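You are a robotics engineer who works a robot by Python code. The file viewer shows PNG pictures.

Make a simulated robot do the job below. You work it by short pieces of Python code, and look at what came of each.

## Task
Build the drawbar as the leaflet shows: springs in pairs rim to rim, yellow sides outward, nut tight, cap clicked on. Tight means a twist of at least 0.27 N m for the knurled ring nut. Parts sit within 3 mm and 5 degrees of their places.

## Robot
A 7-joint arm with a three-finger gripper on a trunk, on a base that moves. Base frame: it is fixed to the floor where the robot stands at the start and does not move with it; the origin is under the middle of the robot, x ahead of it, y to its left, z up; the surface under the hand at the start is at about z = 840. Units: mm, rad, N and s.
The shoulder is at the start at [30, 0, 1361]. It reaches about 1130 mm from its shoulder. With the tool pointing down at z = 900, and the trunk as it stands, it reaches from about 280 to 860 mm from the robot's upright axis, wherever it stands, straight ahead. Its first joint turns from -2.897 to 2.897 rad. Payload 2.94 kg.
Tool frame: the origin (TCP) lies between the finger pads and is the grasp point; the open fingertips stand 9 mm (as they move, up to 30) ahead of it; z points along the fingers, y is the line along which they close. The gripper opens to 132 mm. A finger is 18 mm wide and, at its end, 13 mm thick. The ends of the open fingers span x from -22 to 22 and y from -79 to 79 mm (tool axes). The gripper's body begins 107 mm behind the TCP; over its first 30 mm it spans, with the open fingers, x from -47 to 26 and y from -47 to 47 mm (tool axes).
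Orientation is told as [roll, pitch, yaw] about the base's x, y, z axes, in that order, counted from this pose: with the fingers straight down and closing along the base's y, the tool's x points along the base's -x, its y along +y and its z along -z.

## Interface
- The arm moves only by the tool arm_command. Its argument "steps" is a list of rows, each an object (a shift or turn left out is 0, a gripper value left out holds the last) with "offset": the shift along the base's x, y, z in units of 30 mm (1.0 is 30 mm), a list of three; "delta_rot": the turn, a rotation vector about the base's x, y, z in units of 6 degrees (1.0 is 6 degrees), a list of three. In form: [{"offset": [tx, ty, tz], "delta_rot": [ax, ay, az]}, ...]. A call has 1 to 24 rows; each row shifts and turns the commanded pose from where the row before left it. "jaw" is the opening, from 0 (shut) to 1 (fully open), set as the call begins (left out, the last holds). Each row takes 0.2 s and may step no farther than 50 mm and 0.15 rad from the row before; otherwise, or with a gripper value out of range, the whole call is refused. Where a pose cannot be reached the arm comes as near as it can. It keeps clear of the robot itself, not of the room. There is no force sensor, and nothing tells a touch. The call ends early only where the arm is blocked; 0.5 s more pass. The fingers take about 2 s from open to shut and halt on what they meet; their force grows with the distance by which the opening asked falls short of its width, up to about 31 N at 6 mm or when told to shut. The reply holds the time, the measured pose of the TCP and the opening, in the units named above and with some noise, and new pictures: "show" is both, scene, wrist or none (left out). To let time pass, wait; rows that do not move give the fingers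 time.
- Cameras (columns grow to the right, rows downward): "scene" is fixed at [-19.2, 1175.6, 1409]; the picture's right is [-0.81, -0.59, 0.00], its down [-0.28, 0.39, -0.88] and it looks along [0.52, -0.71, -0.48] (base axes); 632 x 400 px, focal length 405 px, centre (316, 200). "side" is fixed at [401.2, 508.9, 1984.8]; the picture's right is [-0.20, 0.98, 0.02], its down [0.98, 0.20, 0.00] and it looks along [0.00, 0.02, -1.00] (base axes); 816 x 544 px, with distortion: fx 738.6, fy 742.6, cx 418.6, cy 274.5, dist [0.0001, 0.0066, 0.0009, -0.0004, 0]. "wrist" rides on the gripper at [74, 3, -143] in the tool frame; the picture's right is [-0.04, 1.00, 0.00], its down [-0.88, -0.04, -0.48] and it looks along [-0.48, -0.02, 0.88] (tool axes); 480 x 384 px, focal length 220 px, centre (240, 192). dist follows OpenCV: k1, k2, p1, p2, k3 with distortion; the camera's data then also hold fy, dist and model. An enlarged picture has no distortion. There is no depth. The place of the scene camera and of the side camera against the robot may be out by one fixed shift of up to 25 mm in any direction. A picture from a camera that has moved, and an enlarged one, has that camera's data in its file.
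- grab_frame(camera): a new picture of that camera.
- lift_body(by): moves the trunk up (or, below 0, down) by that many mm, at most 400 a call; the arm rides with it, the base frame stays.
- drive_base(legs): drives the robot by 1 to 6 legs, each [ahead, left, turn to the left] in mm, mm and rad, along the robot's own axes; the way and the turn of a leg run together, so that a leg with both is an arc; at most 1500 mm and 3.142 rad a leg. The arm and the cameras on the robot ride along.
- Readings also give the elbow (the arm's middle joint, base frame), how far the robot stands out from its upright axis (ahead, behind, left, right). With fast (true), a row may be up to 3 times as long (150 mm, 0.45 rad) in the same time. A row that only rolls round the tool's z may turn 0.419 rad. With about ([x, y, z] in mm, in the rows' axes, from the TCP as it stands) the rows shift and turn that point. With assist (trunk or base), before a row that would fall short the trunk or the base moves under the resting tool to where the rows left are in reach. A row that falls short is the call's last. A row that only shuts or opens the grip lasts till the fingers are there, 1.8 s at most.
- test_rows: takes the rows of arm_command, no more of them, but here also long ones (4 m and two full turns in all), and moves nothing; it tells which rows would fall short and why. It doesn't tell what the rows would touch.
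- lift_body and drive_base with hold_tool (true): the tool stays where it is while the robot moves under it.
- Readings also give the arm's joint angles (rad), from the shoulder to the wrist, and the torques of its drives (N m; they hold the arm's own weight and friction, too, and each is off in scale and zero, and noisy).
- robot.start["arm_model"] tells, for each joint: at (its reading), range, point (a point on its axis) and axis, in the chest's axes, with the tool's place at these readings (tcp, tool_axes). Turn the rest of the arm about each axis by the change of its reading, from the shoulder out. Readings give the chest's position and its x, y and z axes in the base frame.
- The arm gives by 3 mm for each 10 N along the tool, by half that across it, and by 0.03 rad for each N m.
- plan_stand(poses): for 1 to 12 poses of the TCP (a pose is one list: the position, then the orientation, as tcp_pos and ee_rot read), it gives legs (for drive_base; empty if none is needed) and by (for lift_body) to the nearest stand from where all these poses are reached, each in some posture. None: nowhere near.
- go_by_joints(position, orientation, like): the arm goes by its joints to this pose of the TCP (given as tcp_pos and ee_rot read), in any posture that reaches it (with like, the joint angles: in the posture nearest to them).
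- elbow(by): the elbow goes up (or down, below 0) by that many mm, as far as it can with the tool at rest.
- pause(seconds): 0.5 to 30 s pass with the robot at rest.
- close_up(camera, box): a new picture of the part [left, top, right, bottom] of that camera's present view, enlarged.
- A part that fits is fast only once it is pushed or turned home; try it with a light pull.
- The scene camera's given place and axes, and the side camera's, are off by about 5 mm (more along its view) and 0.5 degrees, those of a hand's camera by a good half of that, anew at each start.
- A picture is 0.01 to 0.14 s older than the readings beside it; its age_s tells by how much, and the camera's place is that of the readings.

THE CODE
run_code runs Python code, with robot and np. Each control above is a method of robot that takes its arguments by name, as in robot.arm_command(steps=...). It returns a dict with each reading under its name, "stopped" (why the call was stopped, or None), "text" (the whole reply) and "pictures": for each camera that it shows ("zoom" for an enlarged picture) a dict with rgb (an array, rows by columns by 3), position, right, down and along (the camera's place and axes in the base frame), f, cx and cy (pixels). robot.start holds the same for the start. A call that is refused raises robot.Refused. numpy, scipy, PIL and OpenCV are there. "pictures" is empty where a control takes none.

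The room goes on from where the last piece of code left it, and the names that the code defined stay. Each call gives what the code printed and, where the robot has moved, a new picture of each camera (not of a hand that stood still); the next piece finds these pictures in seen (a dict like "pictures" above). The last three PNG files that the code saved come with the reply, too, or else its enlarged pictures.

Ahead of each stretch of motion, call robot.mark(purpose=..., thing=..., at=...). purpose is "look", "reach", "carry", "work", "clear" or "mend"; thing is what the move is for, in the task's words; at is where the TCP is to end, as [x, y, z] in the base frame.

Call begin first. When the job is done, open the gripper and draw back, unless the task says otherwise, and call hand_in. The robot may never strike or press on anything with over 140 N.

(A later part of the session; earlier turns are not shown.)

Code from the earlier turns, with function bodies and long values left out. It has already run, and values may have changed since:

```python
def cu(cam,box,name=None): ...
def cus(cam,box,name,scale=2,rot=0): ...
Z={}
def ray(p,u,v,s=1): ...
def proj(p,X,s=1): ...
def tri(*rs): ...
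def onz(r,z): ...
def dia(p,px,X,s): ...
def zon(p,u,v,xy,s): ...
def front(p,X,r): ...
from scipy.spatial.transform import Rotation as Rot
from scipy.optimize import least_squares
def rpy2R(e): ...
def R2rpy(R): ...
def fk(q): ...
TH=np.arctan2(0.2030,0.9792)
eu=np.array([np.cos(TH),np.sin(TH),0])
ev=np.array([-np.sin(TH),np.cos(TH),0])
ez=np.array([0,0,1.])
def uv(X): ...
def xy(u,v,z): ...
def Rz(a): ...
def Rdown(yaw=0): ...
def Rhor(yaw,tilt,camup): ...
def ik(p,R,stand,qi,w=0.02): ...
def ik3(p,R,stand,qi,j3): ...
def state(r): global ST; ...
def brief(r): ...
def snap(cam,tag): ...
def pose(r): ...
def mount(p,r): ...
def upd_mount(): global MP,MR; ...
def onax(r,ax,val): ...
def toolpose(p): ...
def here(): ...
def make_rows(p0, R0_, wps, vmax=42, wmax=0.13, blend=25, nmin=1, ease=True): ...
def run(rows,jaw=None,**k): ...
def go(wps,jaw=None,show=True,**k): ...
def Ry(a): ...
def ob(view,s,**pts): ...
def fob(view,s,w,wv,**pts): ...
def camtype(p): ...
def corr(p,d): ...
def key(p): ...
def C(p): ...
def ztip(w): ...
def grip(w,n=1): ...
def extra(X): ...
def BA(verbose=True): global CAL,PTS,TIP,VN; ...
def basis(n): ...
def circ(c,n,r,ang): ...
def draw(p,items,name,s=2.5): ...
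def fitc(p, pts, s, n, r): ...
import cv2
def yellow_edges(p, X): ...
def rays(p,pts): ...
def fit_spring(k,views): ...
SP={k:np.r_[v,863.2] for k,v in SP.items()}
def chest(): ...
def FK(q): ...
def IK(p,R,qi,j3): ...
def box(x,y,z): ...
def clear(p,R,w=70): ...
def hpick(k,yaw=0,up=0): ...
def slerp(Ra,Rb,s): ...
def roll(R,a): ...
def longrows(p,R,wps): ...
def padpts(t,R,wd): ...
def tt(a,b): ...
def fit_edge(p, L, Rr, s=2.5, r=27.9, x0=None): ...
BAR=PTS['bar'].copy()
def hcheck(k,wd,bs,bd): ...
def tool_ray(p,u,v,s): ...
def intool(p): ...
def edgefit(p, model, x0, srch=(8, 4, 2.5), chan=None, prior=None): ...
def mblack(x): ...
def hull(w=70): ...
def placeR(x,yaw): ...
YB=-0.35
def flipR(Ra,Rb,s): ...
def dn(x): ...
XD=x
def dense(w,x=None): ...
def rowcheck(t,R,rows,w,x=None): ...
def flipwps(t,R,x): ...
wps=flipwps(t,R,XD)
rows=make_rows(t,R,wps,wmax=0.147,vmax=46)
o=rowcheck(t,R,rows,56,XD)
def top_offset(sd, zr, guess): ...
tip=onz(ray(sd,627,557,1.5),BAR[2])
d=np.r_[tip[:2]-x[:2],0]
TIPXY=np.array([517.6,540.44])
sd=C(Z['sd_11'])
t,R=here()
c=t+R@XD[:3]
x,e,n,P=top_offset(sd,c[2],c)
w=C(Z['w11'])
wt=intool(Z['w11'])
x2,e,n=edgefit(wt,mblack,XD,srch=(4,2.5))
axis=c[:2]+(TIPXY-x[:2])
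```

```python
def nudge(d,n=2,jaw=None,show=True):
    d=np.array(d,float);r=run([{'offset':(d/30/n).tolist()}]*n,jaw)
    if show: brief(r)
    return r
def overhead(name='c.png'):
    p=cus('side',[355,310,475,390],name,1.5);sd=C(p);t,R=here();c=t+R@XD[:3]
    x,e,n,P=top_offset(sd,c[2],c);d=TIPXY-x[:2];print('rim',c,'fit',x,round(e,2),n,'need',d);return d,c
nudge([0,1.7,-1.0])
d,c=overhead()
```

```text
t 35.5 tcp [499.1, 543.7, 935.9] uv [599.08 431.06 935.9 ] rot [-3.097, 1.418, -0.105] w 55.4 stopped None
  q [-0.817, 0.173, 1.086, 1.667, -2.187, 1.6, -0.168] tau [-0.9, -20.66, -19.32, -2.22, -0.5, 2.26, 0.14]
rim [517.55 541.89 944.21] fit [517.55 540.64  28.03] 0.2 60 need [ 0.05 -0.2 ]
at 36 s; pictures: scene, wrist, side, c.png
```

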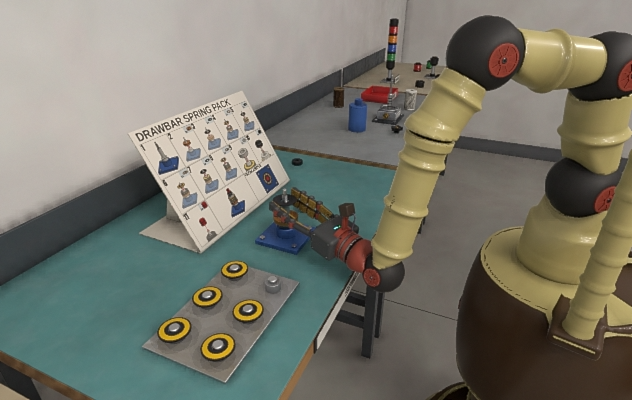

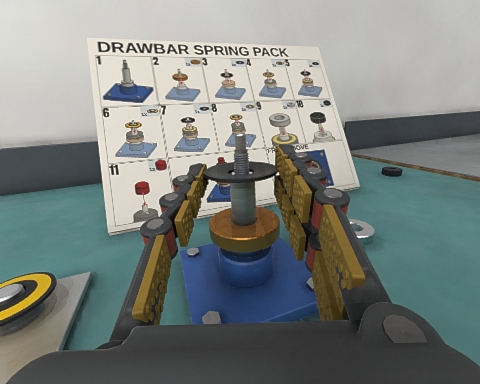

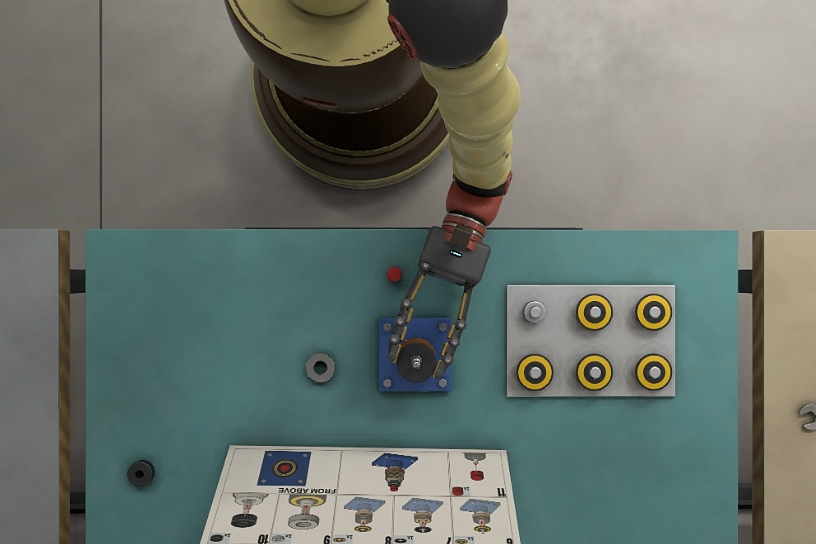

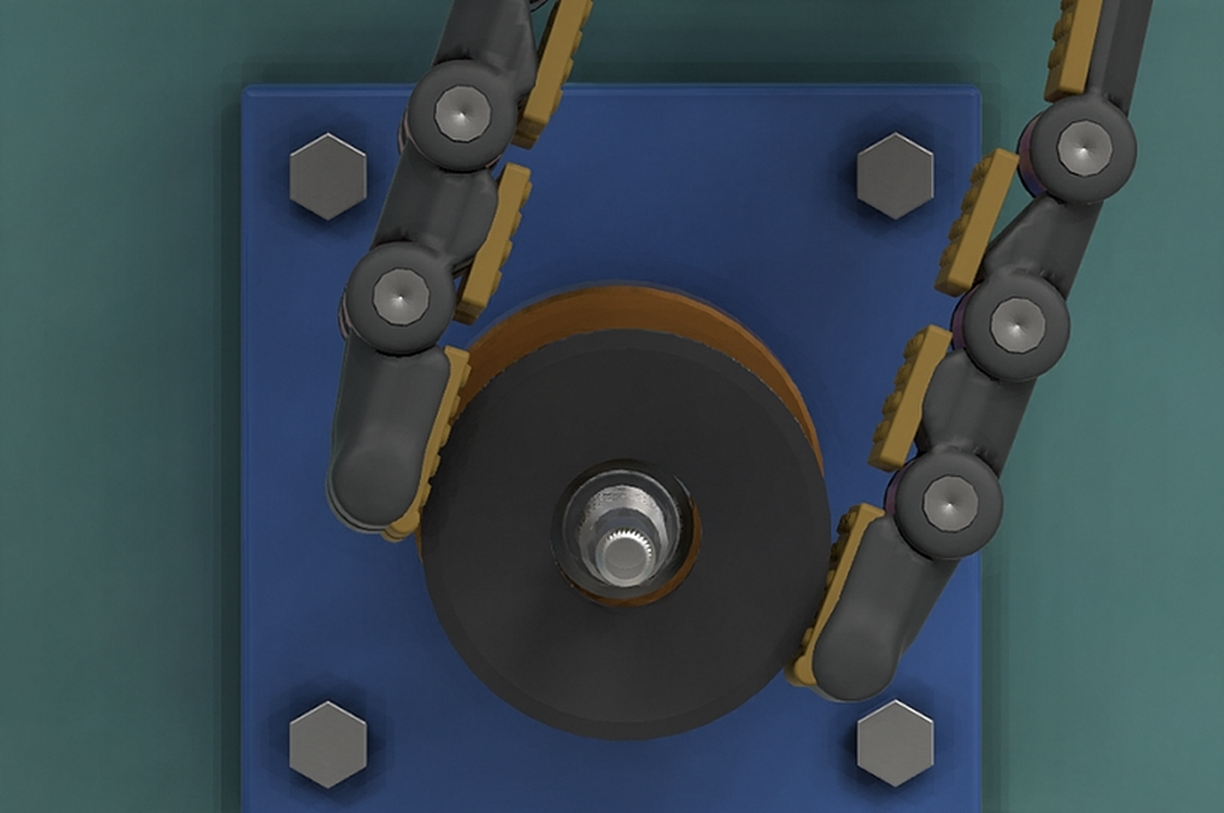

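```python
nudge([0,-0.2,-10.5],4)
d,c=overhead()
Z['w12']=cus('wrist',[180,125,320,250],'a.png',2.5)
wt=intool(Z['w12']);x2,e,n=edgefit(wt,mblack,XD,srch=(4,2.5));print(x2[:3],np.degrees(x2[3:]),e,n)
```

```text
t 36.6 tcp [500.0, 543.1, 924.1] uv [599.84 430.29 924.1 ] rot [-3.096, 1.418, -0.101] w 55.4 stopped None
  q [-0.817, 0.194, 1.094, 1.653, -2.187, 1.609, -0.155] tau [-1.95, -22.3, -19.6, -1.82, -0.57, 2.33, 0.14]
rim [516.59 539.9  934.56] fit [517.06 540.12  28.04] 0.19 60 need [0.54 0.32]
[ 6.17 -0.11 19.46] [ 8.87 -0.27] 0.1374864432370551 87
at 37 s; pictures: scene, wrist, side, c.png, a.png
```

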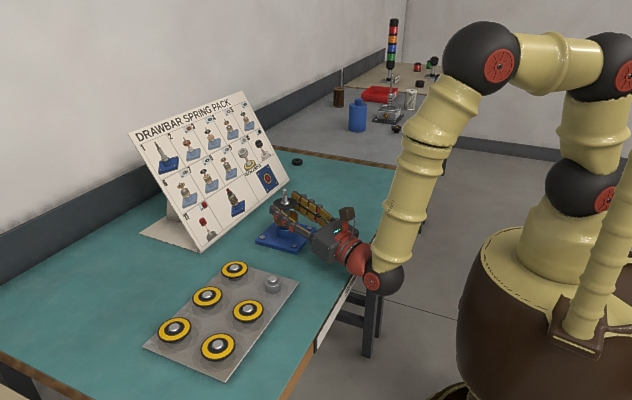

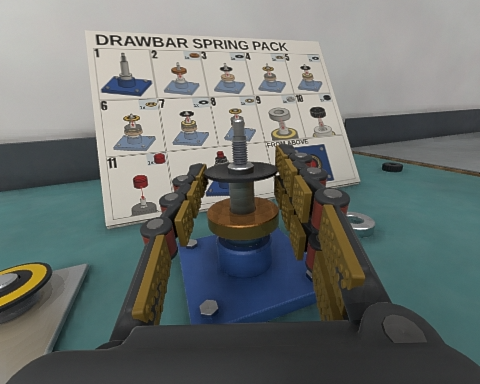

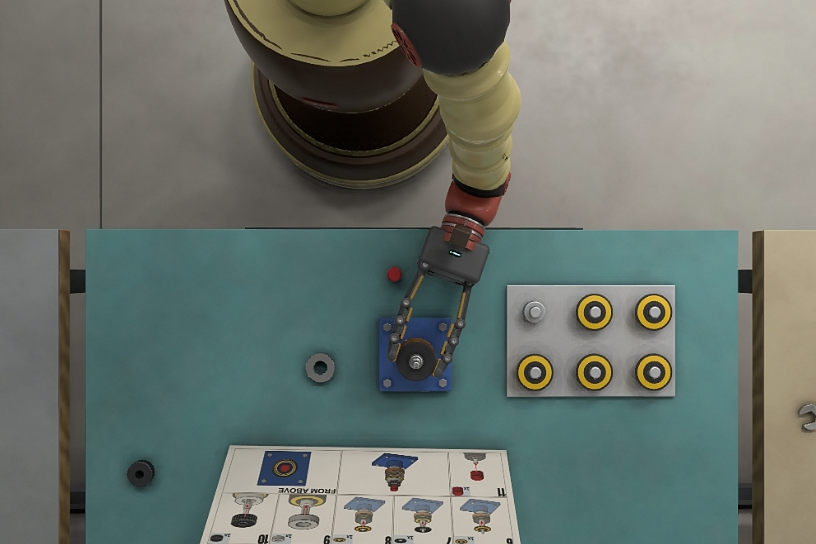

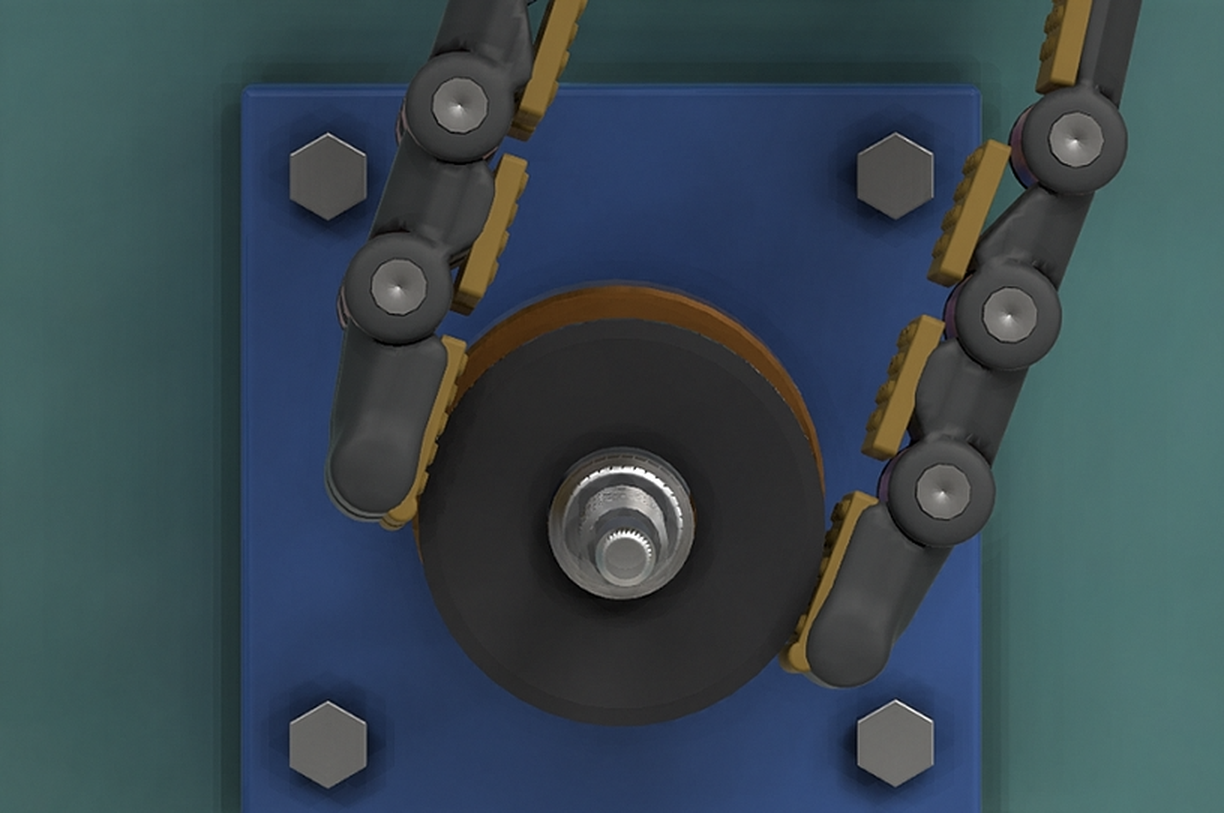

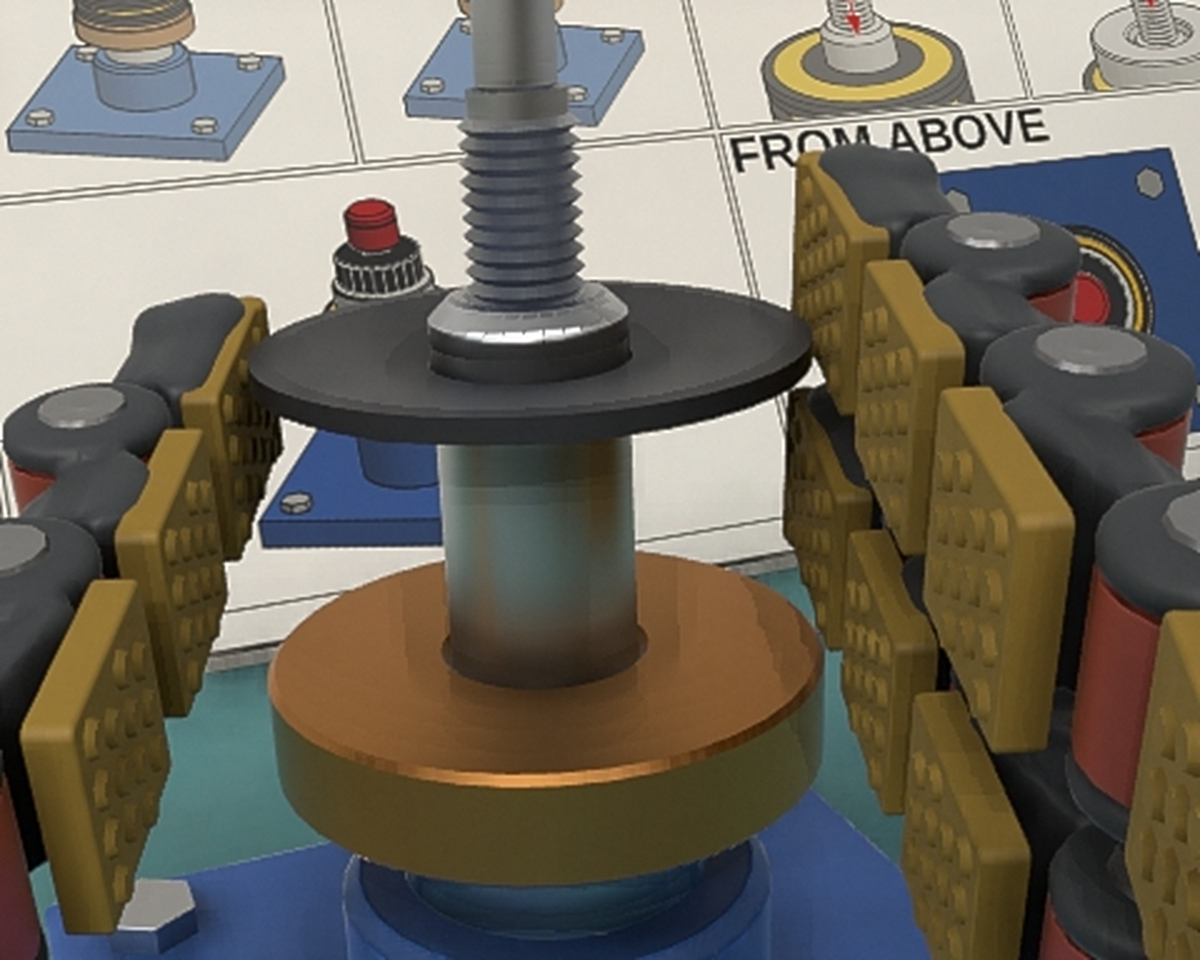

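```python
robot.mark(purpose='clear',thing='spring',at=[470,550,990])
grip(68)
Z['w13']=cus('wrist',[180,150,320,275],'a.png',2.5)
```

```text
t 37.4 tcp [500.2, 543.6, 924.4] uv [600.13 430.74 924.4 ] rot [-3.104, 1.422, -0.107] w 68.2 stopped None
  q [-0.817, 0.194, 1.094, 1.653, -2.187, 1.607, -0.157] tau [-1.73, -21.01, -19.43, -1.35, -0.44, 2.03, 0.03]
at 37 s; pictures: scene, wrist, side, a.png
```

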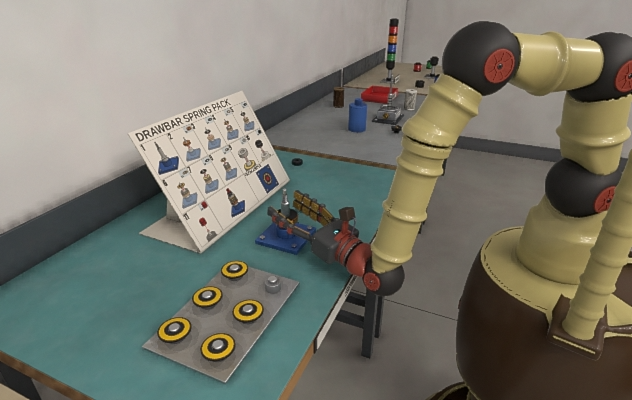

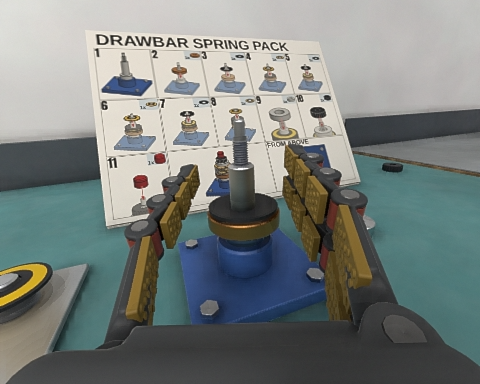

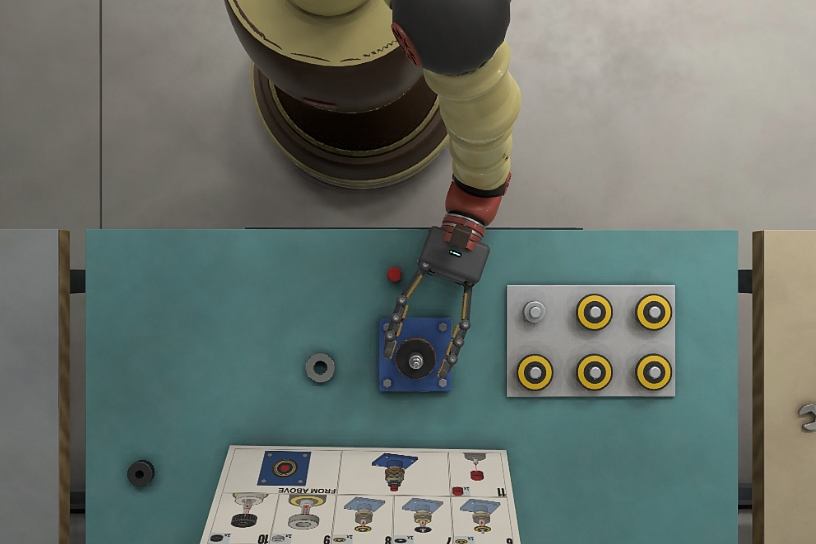

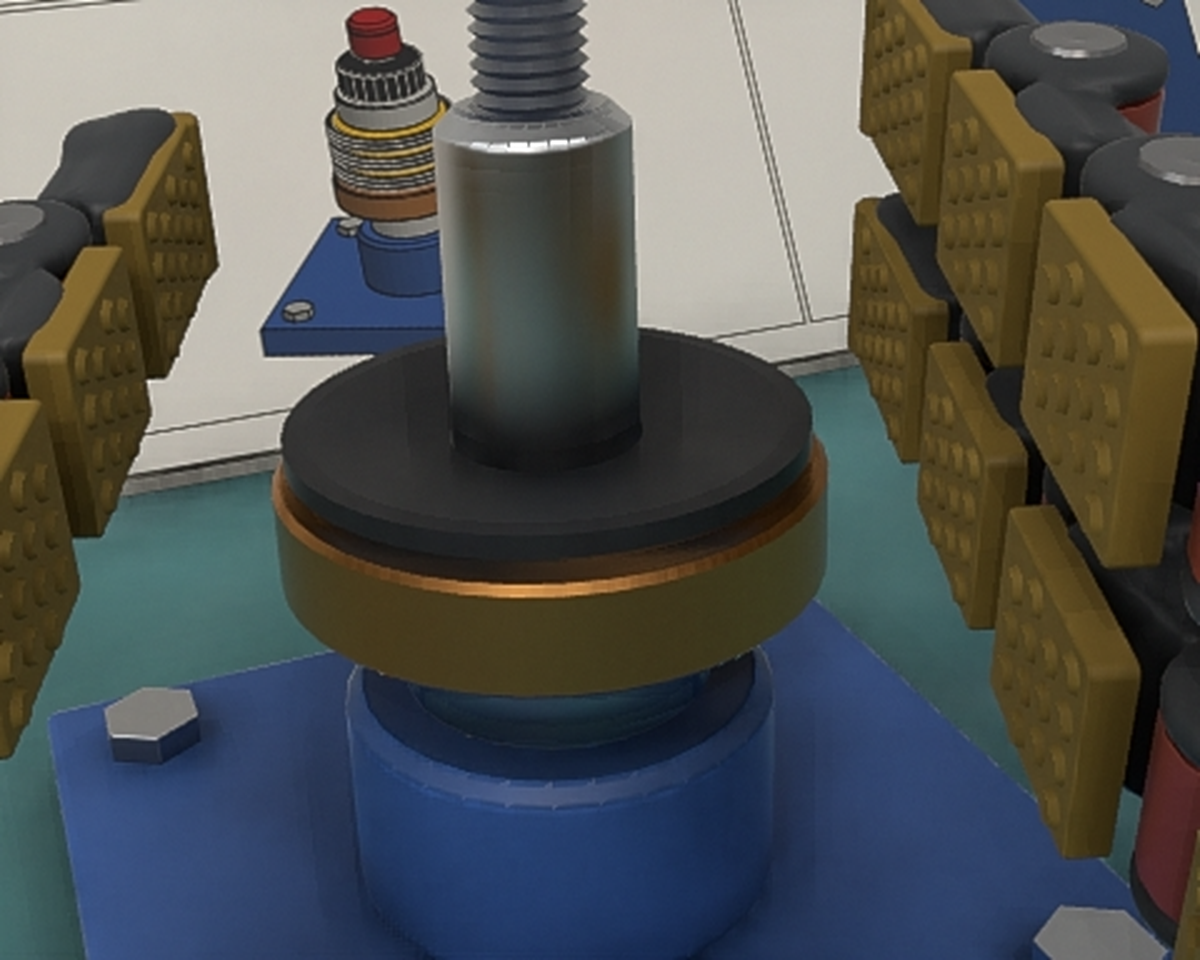

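```python
YV=TH+0.25
def to_vertical(target,Rv,jaw=None,w=68):
    t,R=here()
    back=-R[:,2].copy();back[2]=0
    p1=t+back*35+[0,0,55]
    mid=0.5*(p1+target);mid[2]=1005
    wps=[(p1,slerp(R,Rv,0.05)),(mid,slerp(R,Rv,0.55)),(np.r_[target[:2],target[2]+45],slerp(R,Rv,0.97)),(target,Rv)]
    rows=make_rows(t,R,wps,wmax=0.14,vmax=44);o=rowcheck(t,R,rows,w)
    return t,R,wps,rows,o
tg=np.r_[SP['fr'][:2],912]
t,R,wps,rows,o=to_vertical(tg,Ry(YV));print(o[::3].T)
print(robot.test_rows(steps=rows[:24])['text'])
```

```text
rows 23 min table 22.0 min bar 22.8 at 0 max rot 0.13394448331528527
[[ 22.    46.    73.    86.    96.   105.   104.   104.   104.   104.   105.   106.   106.   102.    98.    94.    91.    89.    87.    86.    83.
   70.    51.  ]
 [ 23.71  23.12  28.16  26.49  24.17  24.78  28.69  33.95  39.65  46.36  53.79  62.13  70.28  71.79  74.69  76.48  79.49  85.13  92.76 101.48 110.61
  116.96 118.29]
 [899.21 919.9  941.25 946.06 947.54 944.66 942.31 940.56 939.49 939.17 939.63 940.8  940.98 937.9  933.78 930.47 927.93 926.11 924.94 924.34 921.68
  909.36 890.72]]
every row is in reach
at 37 s; pictures: scene, wrist, side
```

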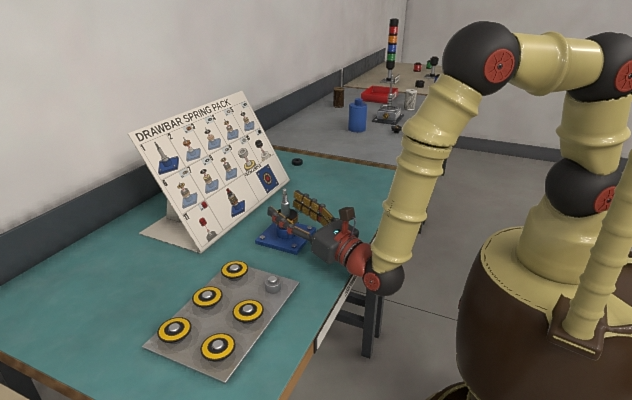

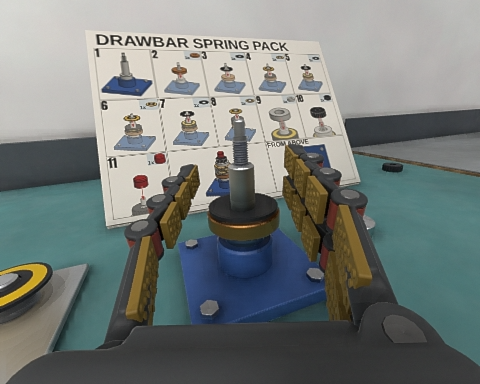

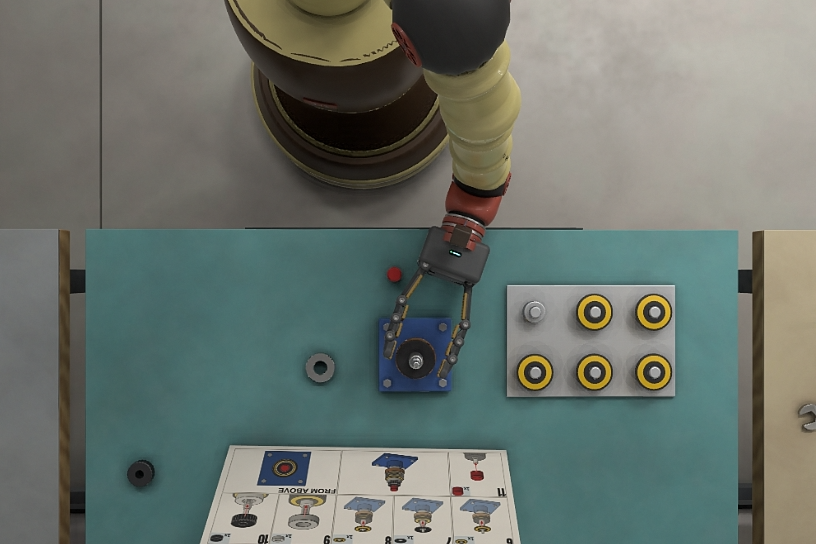

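```python
robot.mark(purpose='reach',thing='spring',at=[*SP['fr'][:2],888])
go(wps,wmax=0.14,vmax=44)
def vn(x):
    n=np.array([np.sin(x[3]),np.sin(x[4]),-1.]);return n/np.linalg.norm(n)
def myellow(x):
    c=x[:3];n=vn(x);g=np.linspace(0,2*np.pi,60,endpoint=False)
    return [circ(c+1.6*n,n,25.03,g),circ(c+2.65*n,n,16.85,g)]
def vfit(name='a.png',x0=None,level=False,bx=[175,115,315,227]):
    p=cu('wrist',bx);wt=intool(p);t,R=toolpose(p);up=R.T@ez
    # start from the yellow blob
    im=p['rgb'].astype(float);m=((im[...,0]-im[...,2]>70)&(im[...,0]>125)&(im[...,1]>90)).astype(np.uint8)
    pr=(lambda y:[(vn(y)[0]-up[0])/0.001,(vn(y)[1]-up[1])/0.001]) if level else None
    x,e,n=edgefit(wt,myellow,x0,srch=(12,6,3),prior=pr)
    draw(wt,[(P,'red') for P in myellow(x)],name);print('spring in tool',x[:3],np.degrees(x[3:]),round(e,2),n,'world',t+R@x[:3]);return x,t,R,p
t,R=here();x,t,R,p=vfit(x0=np.r_[R.T@(SP['fr']-t),0,0],level=True);print(SP['fr'])
```

```text
t 42.7 tcp [506.9, 722.1, 910.4] uv [642.93 604.17 910.4 ] rot [0.002, 0.005, 0.454] w 68.2 stopped None
  q [-0.668, 0.367, 0.681, 0.976, 0.002, 1.115, 0.22] tau [-3.0, -30.56, -25.89, -7.12, 0.01, -0.19, 0.32]
  err [ 2.56  3.45 -1.  ] [-0.05  0.26  0.07]
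spring in tool [ 2.29 -0.84 47.68] [0.26 0.06] 0.16 120 world [505.64 723.05 863.33]
[504.99 721.41 864.6 ]
at 43 s; pictures: scene, wrist, side, a.png
```

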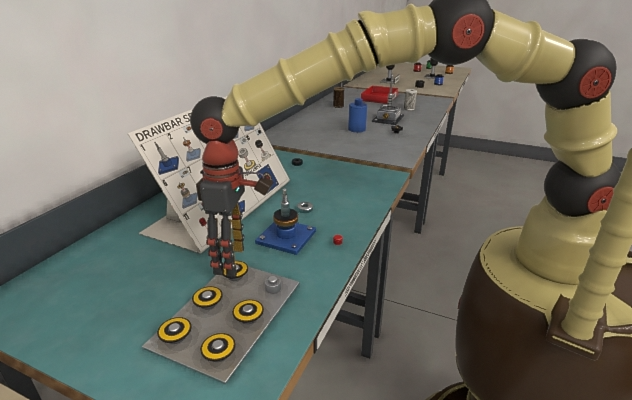

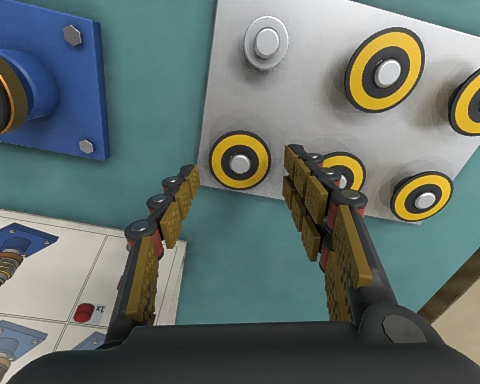

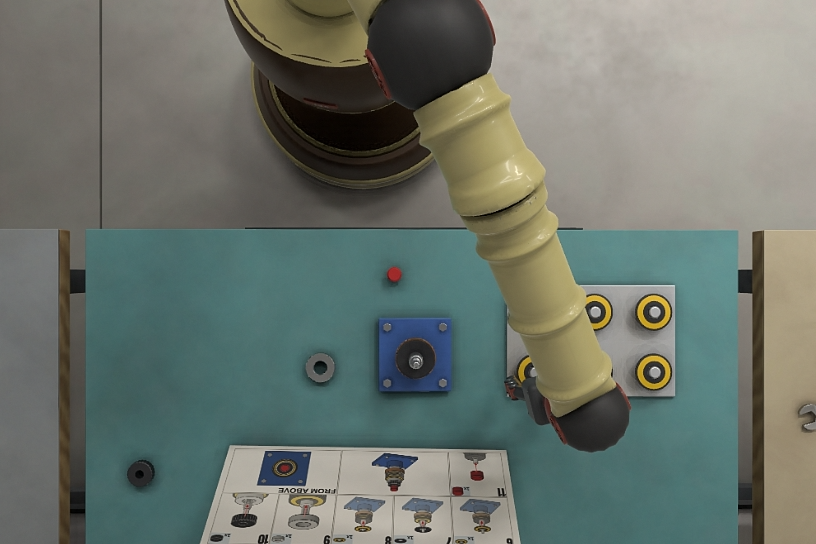

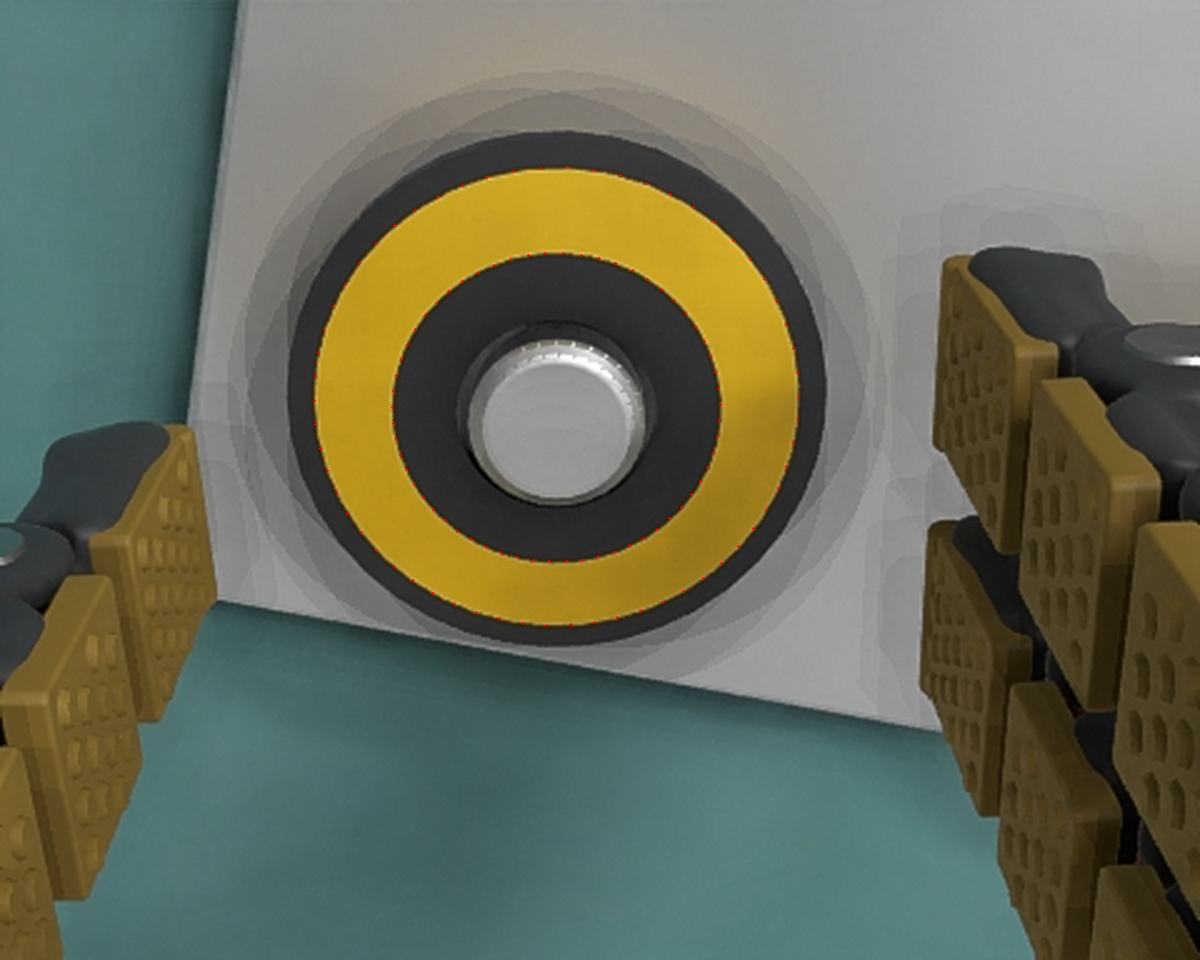

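```python
VG=np.array([0,0.2,23.9])
def relmove(d,vmax=12,lat_first=True,jaw=None):
    d=np.array(d,float);I=np.eye(3)
    wps=[(np.r_[d[:2],d[2]*0.4],I),(d,I)] if lat_first else [(d,I)]
    r=run(make_rows(np.zeros(3),I,wps,vmax=vmax,blend=3),jaw);brief(r);return r
relmove(R@(x[:3]-VG))
x,t,R,p=vfit(x0=np.r_[VG,0,0],level=True)
if np.abs(x[:3]-VG).max()<2.2:
    grip(52)
    x,t,R,p=vfit('b.png',x0=x)
```

```text
t 43.9 tcp [503.9, 719.9, 887.4] uv [639.55 602.62 887.4 ] rot [0.003, 0.005, 0.454] w 68.2 stopped None
  q [-0.668, 0.372, 0.703, 0.991, 0.003, 1.072, 0.22] tau [-1.2, -30.36, -26.06, -7.11, 0.14, -0.23, 0.16]
spring in tool [-0.79  0.25 22.2 ] [112.06   0.22] 0.34 82 world [503.95 722.41 865.86]
t 45.3 tcp [505.7, 719.2, 888.6] uv [641.17 601.57 888.6 ] rot [0.001, -0.003, 0.454] w 55.4 stopped None
  q [-0.668, 0.367, 0.705, 0.995, 0.002, 1.065, 0.22] tau [-1.99, -31.29, -25.29, -6.8, 0.13, -0.3, 0.21]
spring in tool [-0.02  0.22 22.3 ] [113.48   1.5 ] 0.31 86 world [504.68 722.72 865.09]
at 45 s; pictures: scene, wrist, side, a.png, b.png
```

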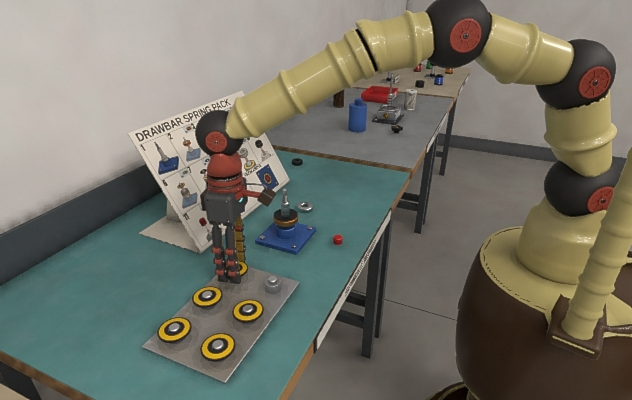

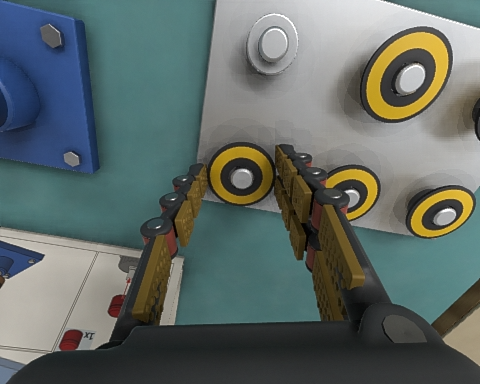

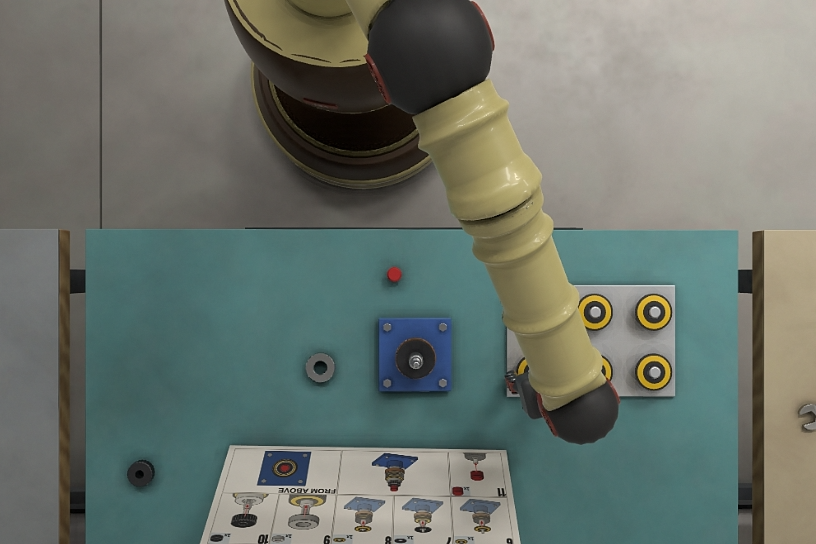

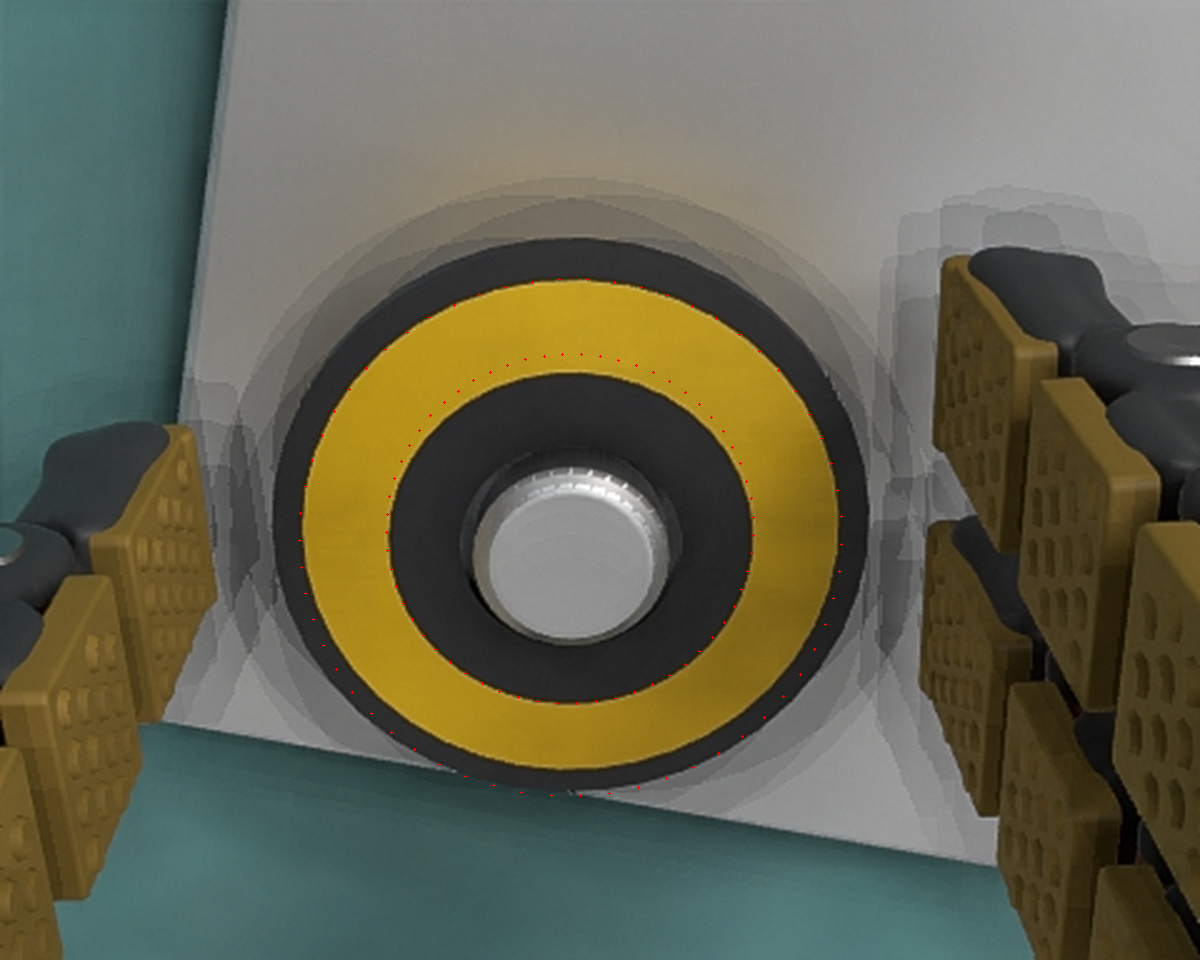

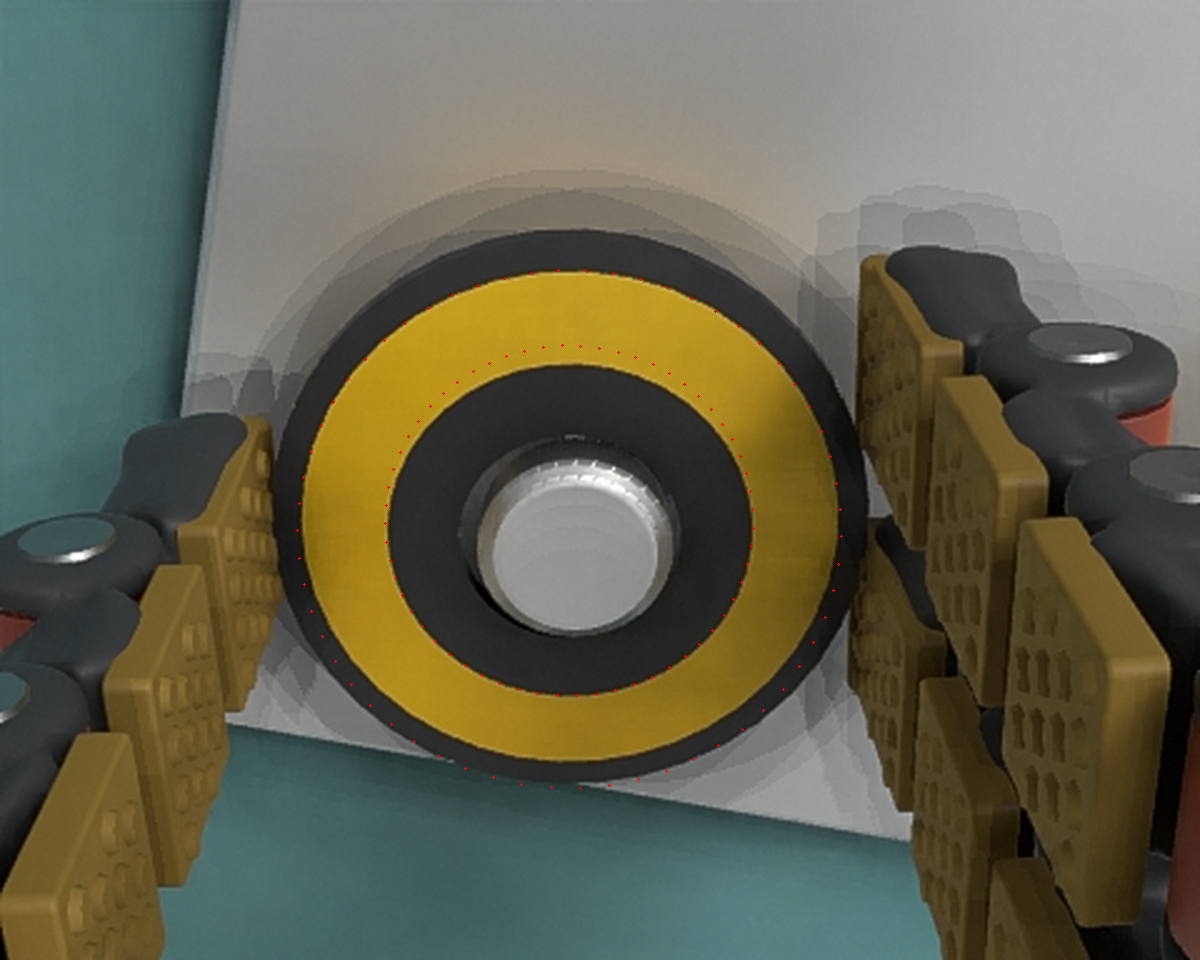

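```python
def vfit(name='a.png',x0=None,level=False,bx=[175,115,315,227]):
    p=cu('wrist',bx);wt=intool(p);t,R=toolpose(p);up=R.T@ez
    im=p['rgb'].astype(float);y=np.clip(im[...,1]-im[...,2],0,255)
    q=dict(wt);q['rgb']=np.stack([y,y,y],-1)
    a=[np.arcsin(up[0]),np.arcsin(up[1])]
    x,e,n=edgefit(q,lambda y:myellow(np.r_[y,a]),x0[:3],srch=(12,6,3));x=np.r_[x,a]
    if not level:
        x,e,n=edgefit(q,myellow,x,srch=(3,2.5))
    if name: draw(wt,[(P,'red') for P in myellow(x)],name)
    print('spring in tool',x[:3],np.degrees(x[3:]),round(e,2),n,'world',t+R@x[:3]);return x,t,R,p
x,t,R,p=vfit(None,x0=np.r_[VG,0,0]);XV=x
assert abs(x[3:]).max()<0.06
def carry_v(c_tool,zc,Rv,zhigh=1022):
    t,R=here();pe=np.r_[TIPXY,zc]-Rv@c_tool
    dirv=(pe-t);dirv[2]=0;L=np.linalg.norm(dirv);dirv/=L
    wps=[(t+[0,0,30],R),(np.r_[(t+dirv*min(25,0.15*L))[:2],975],slerp(R,Rv,0.2)),(np.r_[(pe-dirv*75)[:2],zhigh],slerp(R,Rv,0.8)),(np.r_[pe[:2],zhigh-4],Rv),(pe,Rv)]
    return t,R,wps
robot.mark(purpose='carry',thing='spring',at=[517.6,540.4,936])
t,R,wps=carry_v(XV[:3],980,Ry(TH))
rows=make_rows(t,R,wps,vmax=38,blend=18);o=rowcheck(t,R,rows,56);assert o[:,1].min()>10
go(wps,vmax=38,blend=18)
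x,t,R,p=vfit('a.png',x0=XV,bx=[160,90,320,218]);Z['w14']=p
```

```text
spring in tool [-0.94  0.2  24.39] [ 0.12 -0.41] 0.24 120 world [505.53 723.11 863.  ]
rows 9 min table 24.0 min bar 16.9 at 7 max rot 0.05801323567551087
t 47.6 tcp [518.0, 539.9, 1006.9] uv [ 616.81  423.51 1006.9 ] rot [-0.002, 0.005, 0.207] w 55.4 stopped None
  q [-0.417, 0.077, 0.677, 1.199, 0.002, 1.189, 0.216] tau [-0.3, -24.58, -24.11, -6.41, 0.16, -0.14, 0.05]
  err [ 2.26 -0.37  3.92] [-0.19  0.46  0.05]
spring in tool [-0.93  0.21 24.4 ] [ 0.21 -0.4 ] 0.19 120 world [519.65 540.   983.9 ]
at 48 s; pictures: scene, wrist, side, a.png
```

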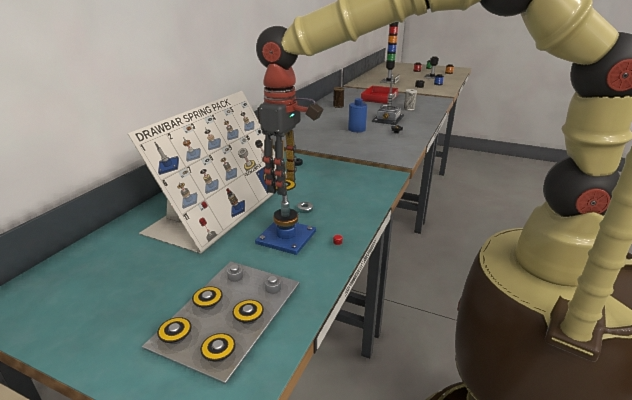

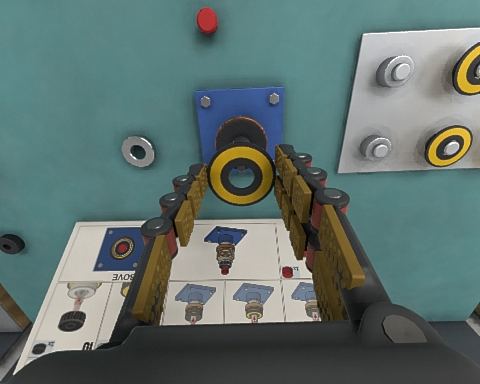

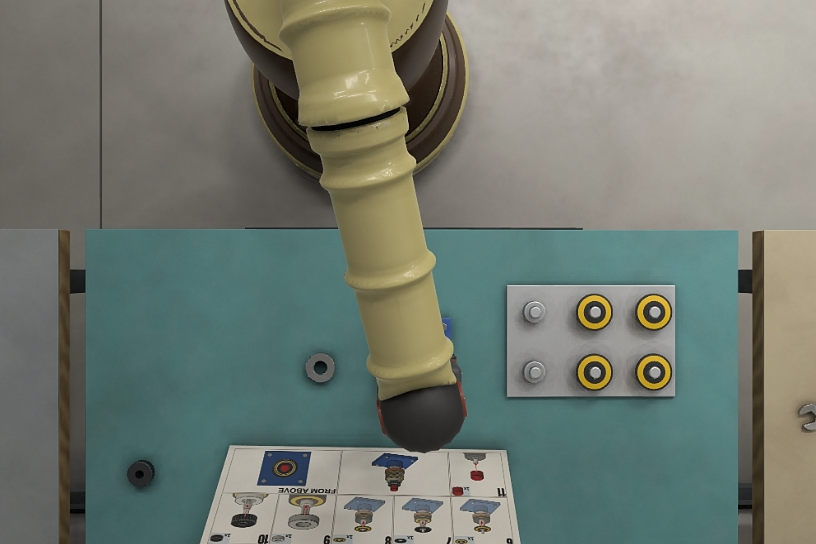

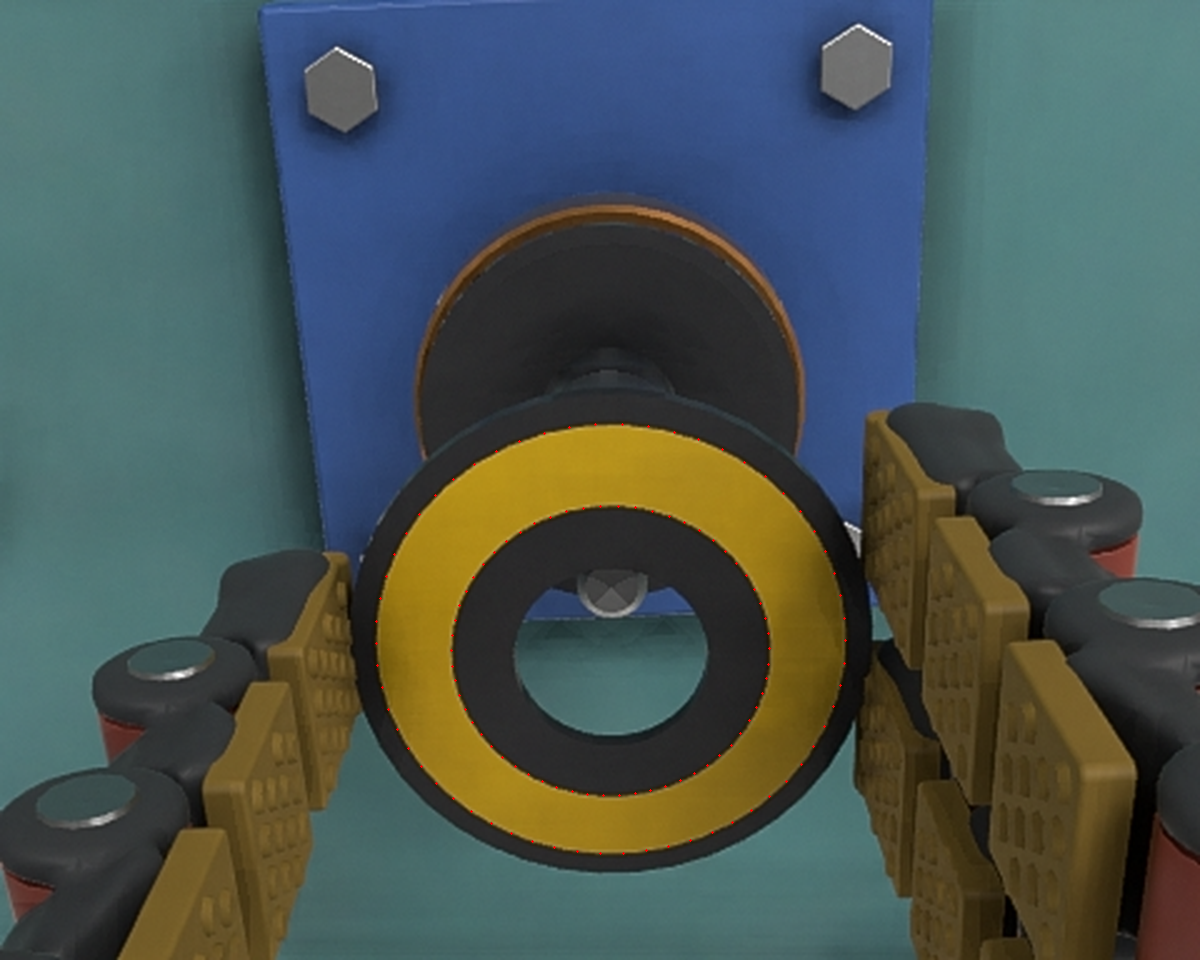

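```python
def bolt_px(p,name):
    w=C(p);X=PTS[name]
    def m(y):
        c=X+[y[0],y[1],0];V=[c+6.3*(np.cos(a)*eu+np.sin(a)*ev) for a in np.arange(7)*np.pi/3]
        return [V[i]+np.outer(np.linspace(.2,.8,5),V[i+1]-V[i]) for i in range(6)]
    u=proj(w,X);im=p['rgb'].astype(float);H,W=im.shape[:2]
    yy,xx=np.mgrid[:H,:W];rad=np.linalg.norm(proj(w,X+11*ev)-u)
    g=((im[...,2]-im[...,0]<14)&(im.sum(2)>240)&(np.hypot(xx-u[0],yy-u[1])<rad)).astype(np.uint8)
    n,lab,st,ce=cv2.connectedComponentsWithStats(g);k=1+np.argmax(st[1:,4]);return ce[k]
def locate(p,obs):
    # obs: list of (world point, pixel); returns corrected camera and tool pose
    def f(d):
        w=C(corr(p,d));return np.r_[np.concatenate([(proj(w,X)-u)/0.35 for X,u in obs]),d/[1.5,1.5,1.5,2,2,2]]
    s=least_squares(f,np.zeros(6));q=corr(p,s.x);return C(q),*toolpose(q),s
def px(u,v,s=2.5): return (np.array([u,v])+0.5)/s-0.5
p=Z['w14'];obs=[(PTS[k],bolt_px(p,k)) for k in('b_nr','b_nl')];print([(o[1]+.5)*2.5-.5 for o in obs])
w,t,R,s=locate(p,obs);print('bolts only',s.x,'tip px',proj(w,BAR,2.5),'spring',t+R@x[:3])
w,t,R,s=locate(p,obs+[(BAR,px(612,587))]);print('with tip',s.x,s.fun[:6],'spring',t+R@x[:3],'BAR',BAR)
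for v,tp in (('w5',(616,576)),):
    p=Z[v];o=[(PTS[k],bolt_px(p,k)) for k in('b_nr','b_nl')];print(proj(locate(p,o)[0],BAR,2.5),tp)
```

```text
[array([341.01,  89.51]), array([855.44,  66.3 ])]
bolts only [ 0.27 -0.08  0.8  -0.12  0.08  0.19] tip px [611.34 583.89] spring [519.93 540.33 983.17]
with tip [ 0.14 -0.68  1.1  -1.49  0.41  0.45] [-0.26  0.28  0.41  0.3  -0.1  -0.43] spring [519.78 540.23 982.72] BAR [517.29 540.05 971.56]
[617.3  572.97] (616, 576)
at 48 s; pictures: none, as the robot has not moved
```

```python
def vlook(name='a.png',x0=None,tip=None):
    p=cu('wrist',[160,85,320,213]);wt=intool(p);t,R=toolpose(p);up=R.T@ez
    im=p['rgb'].astype(float);y=np.clip(im[...,1]-im[...,2],0,255);q=dict(wt);q['rgb']=np.stack([y,y,y],-1)
    x,e,n=edgefit(q,myellow,XV,srch=(4,2.5))
    obs=[(PTS[k],bolt_px(p,k)) for k in('b_nr','b_nl')];w,t,R,s=locate(p,obs);c=t+R@x[:3]
    g=np.linspace(0,2*np.pi,24);d=BAR-c;d[2]=0
    if name: draw(w,[(circ(BAR,ez,2.9,g),'red'),(circ(np.r_[BAR[:2],937.8],ez,10,g),'lime')],name,2)
    print('spring in tool',x[:3],np.degrees(x[3:]),round(e,2),'world',c,'need',d[:2],'tip px(2x)',proj(w,BAR,2));return d,c,p
relmove([-2.5,-0.2,943-982.7],vmax=14)
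d,c,p=vlook()
```

```text
t 48.9 tcp [514.1, 539.2, 964.6] uv [612.85 423.61 964.6 ] rot [0.0, 0.005, 0.207] w 55.4 stopped None
  q [-0.417, 0.082, 0.721, 1.234, 0.002, 1.107, 0.216] tau [-1.65, -25.25, -24.34, -6.72, 0.11, -0.29, 0.08]
spring in tool [-0.91  0.2  24.38] [ 0.15 -0.38] 0.18 world [515.24 538.82 942.03] need [2.05 1.23] tip px(2x) [498.22 669.39]
at 49 s; pictures: scene, wrist, side, a.png
```

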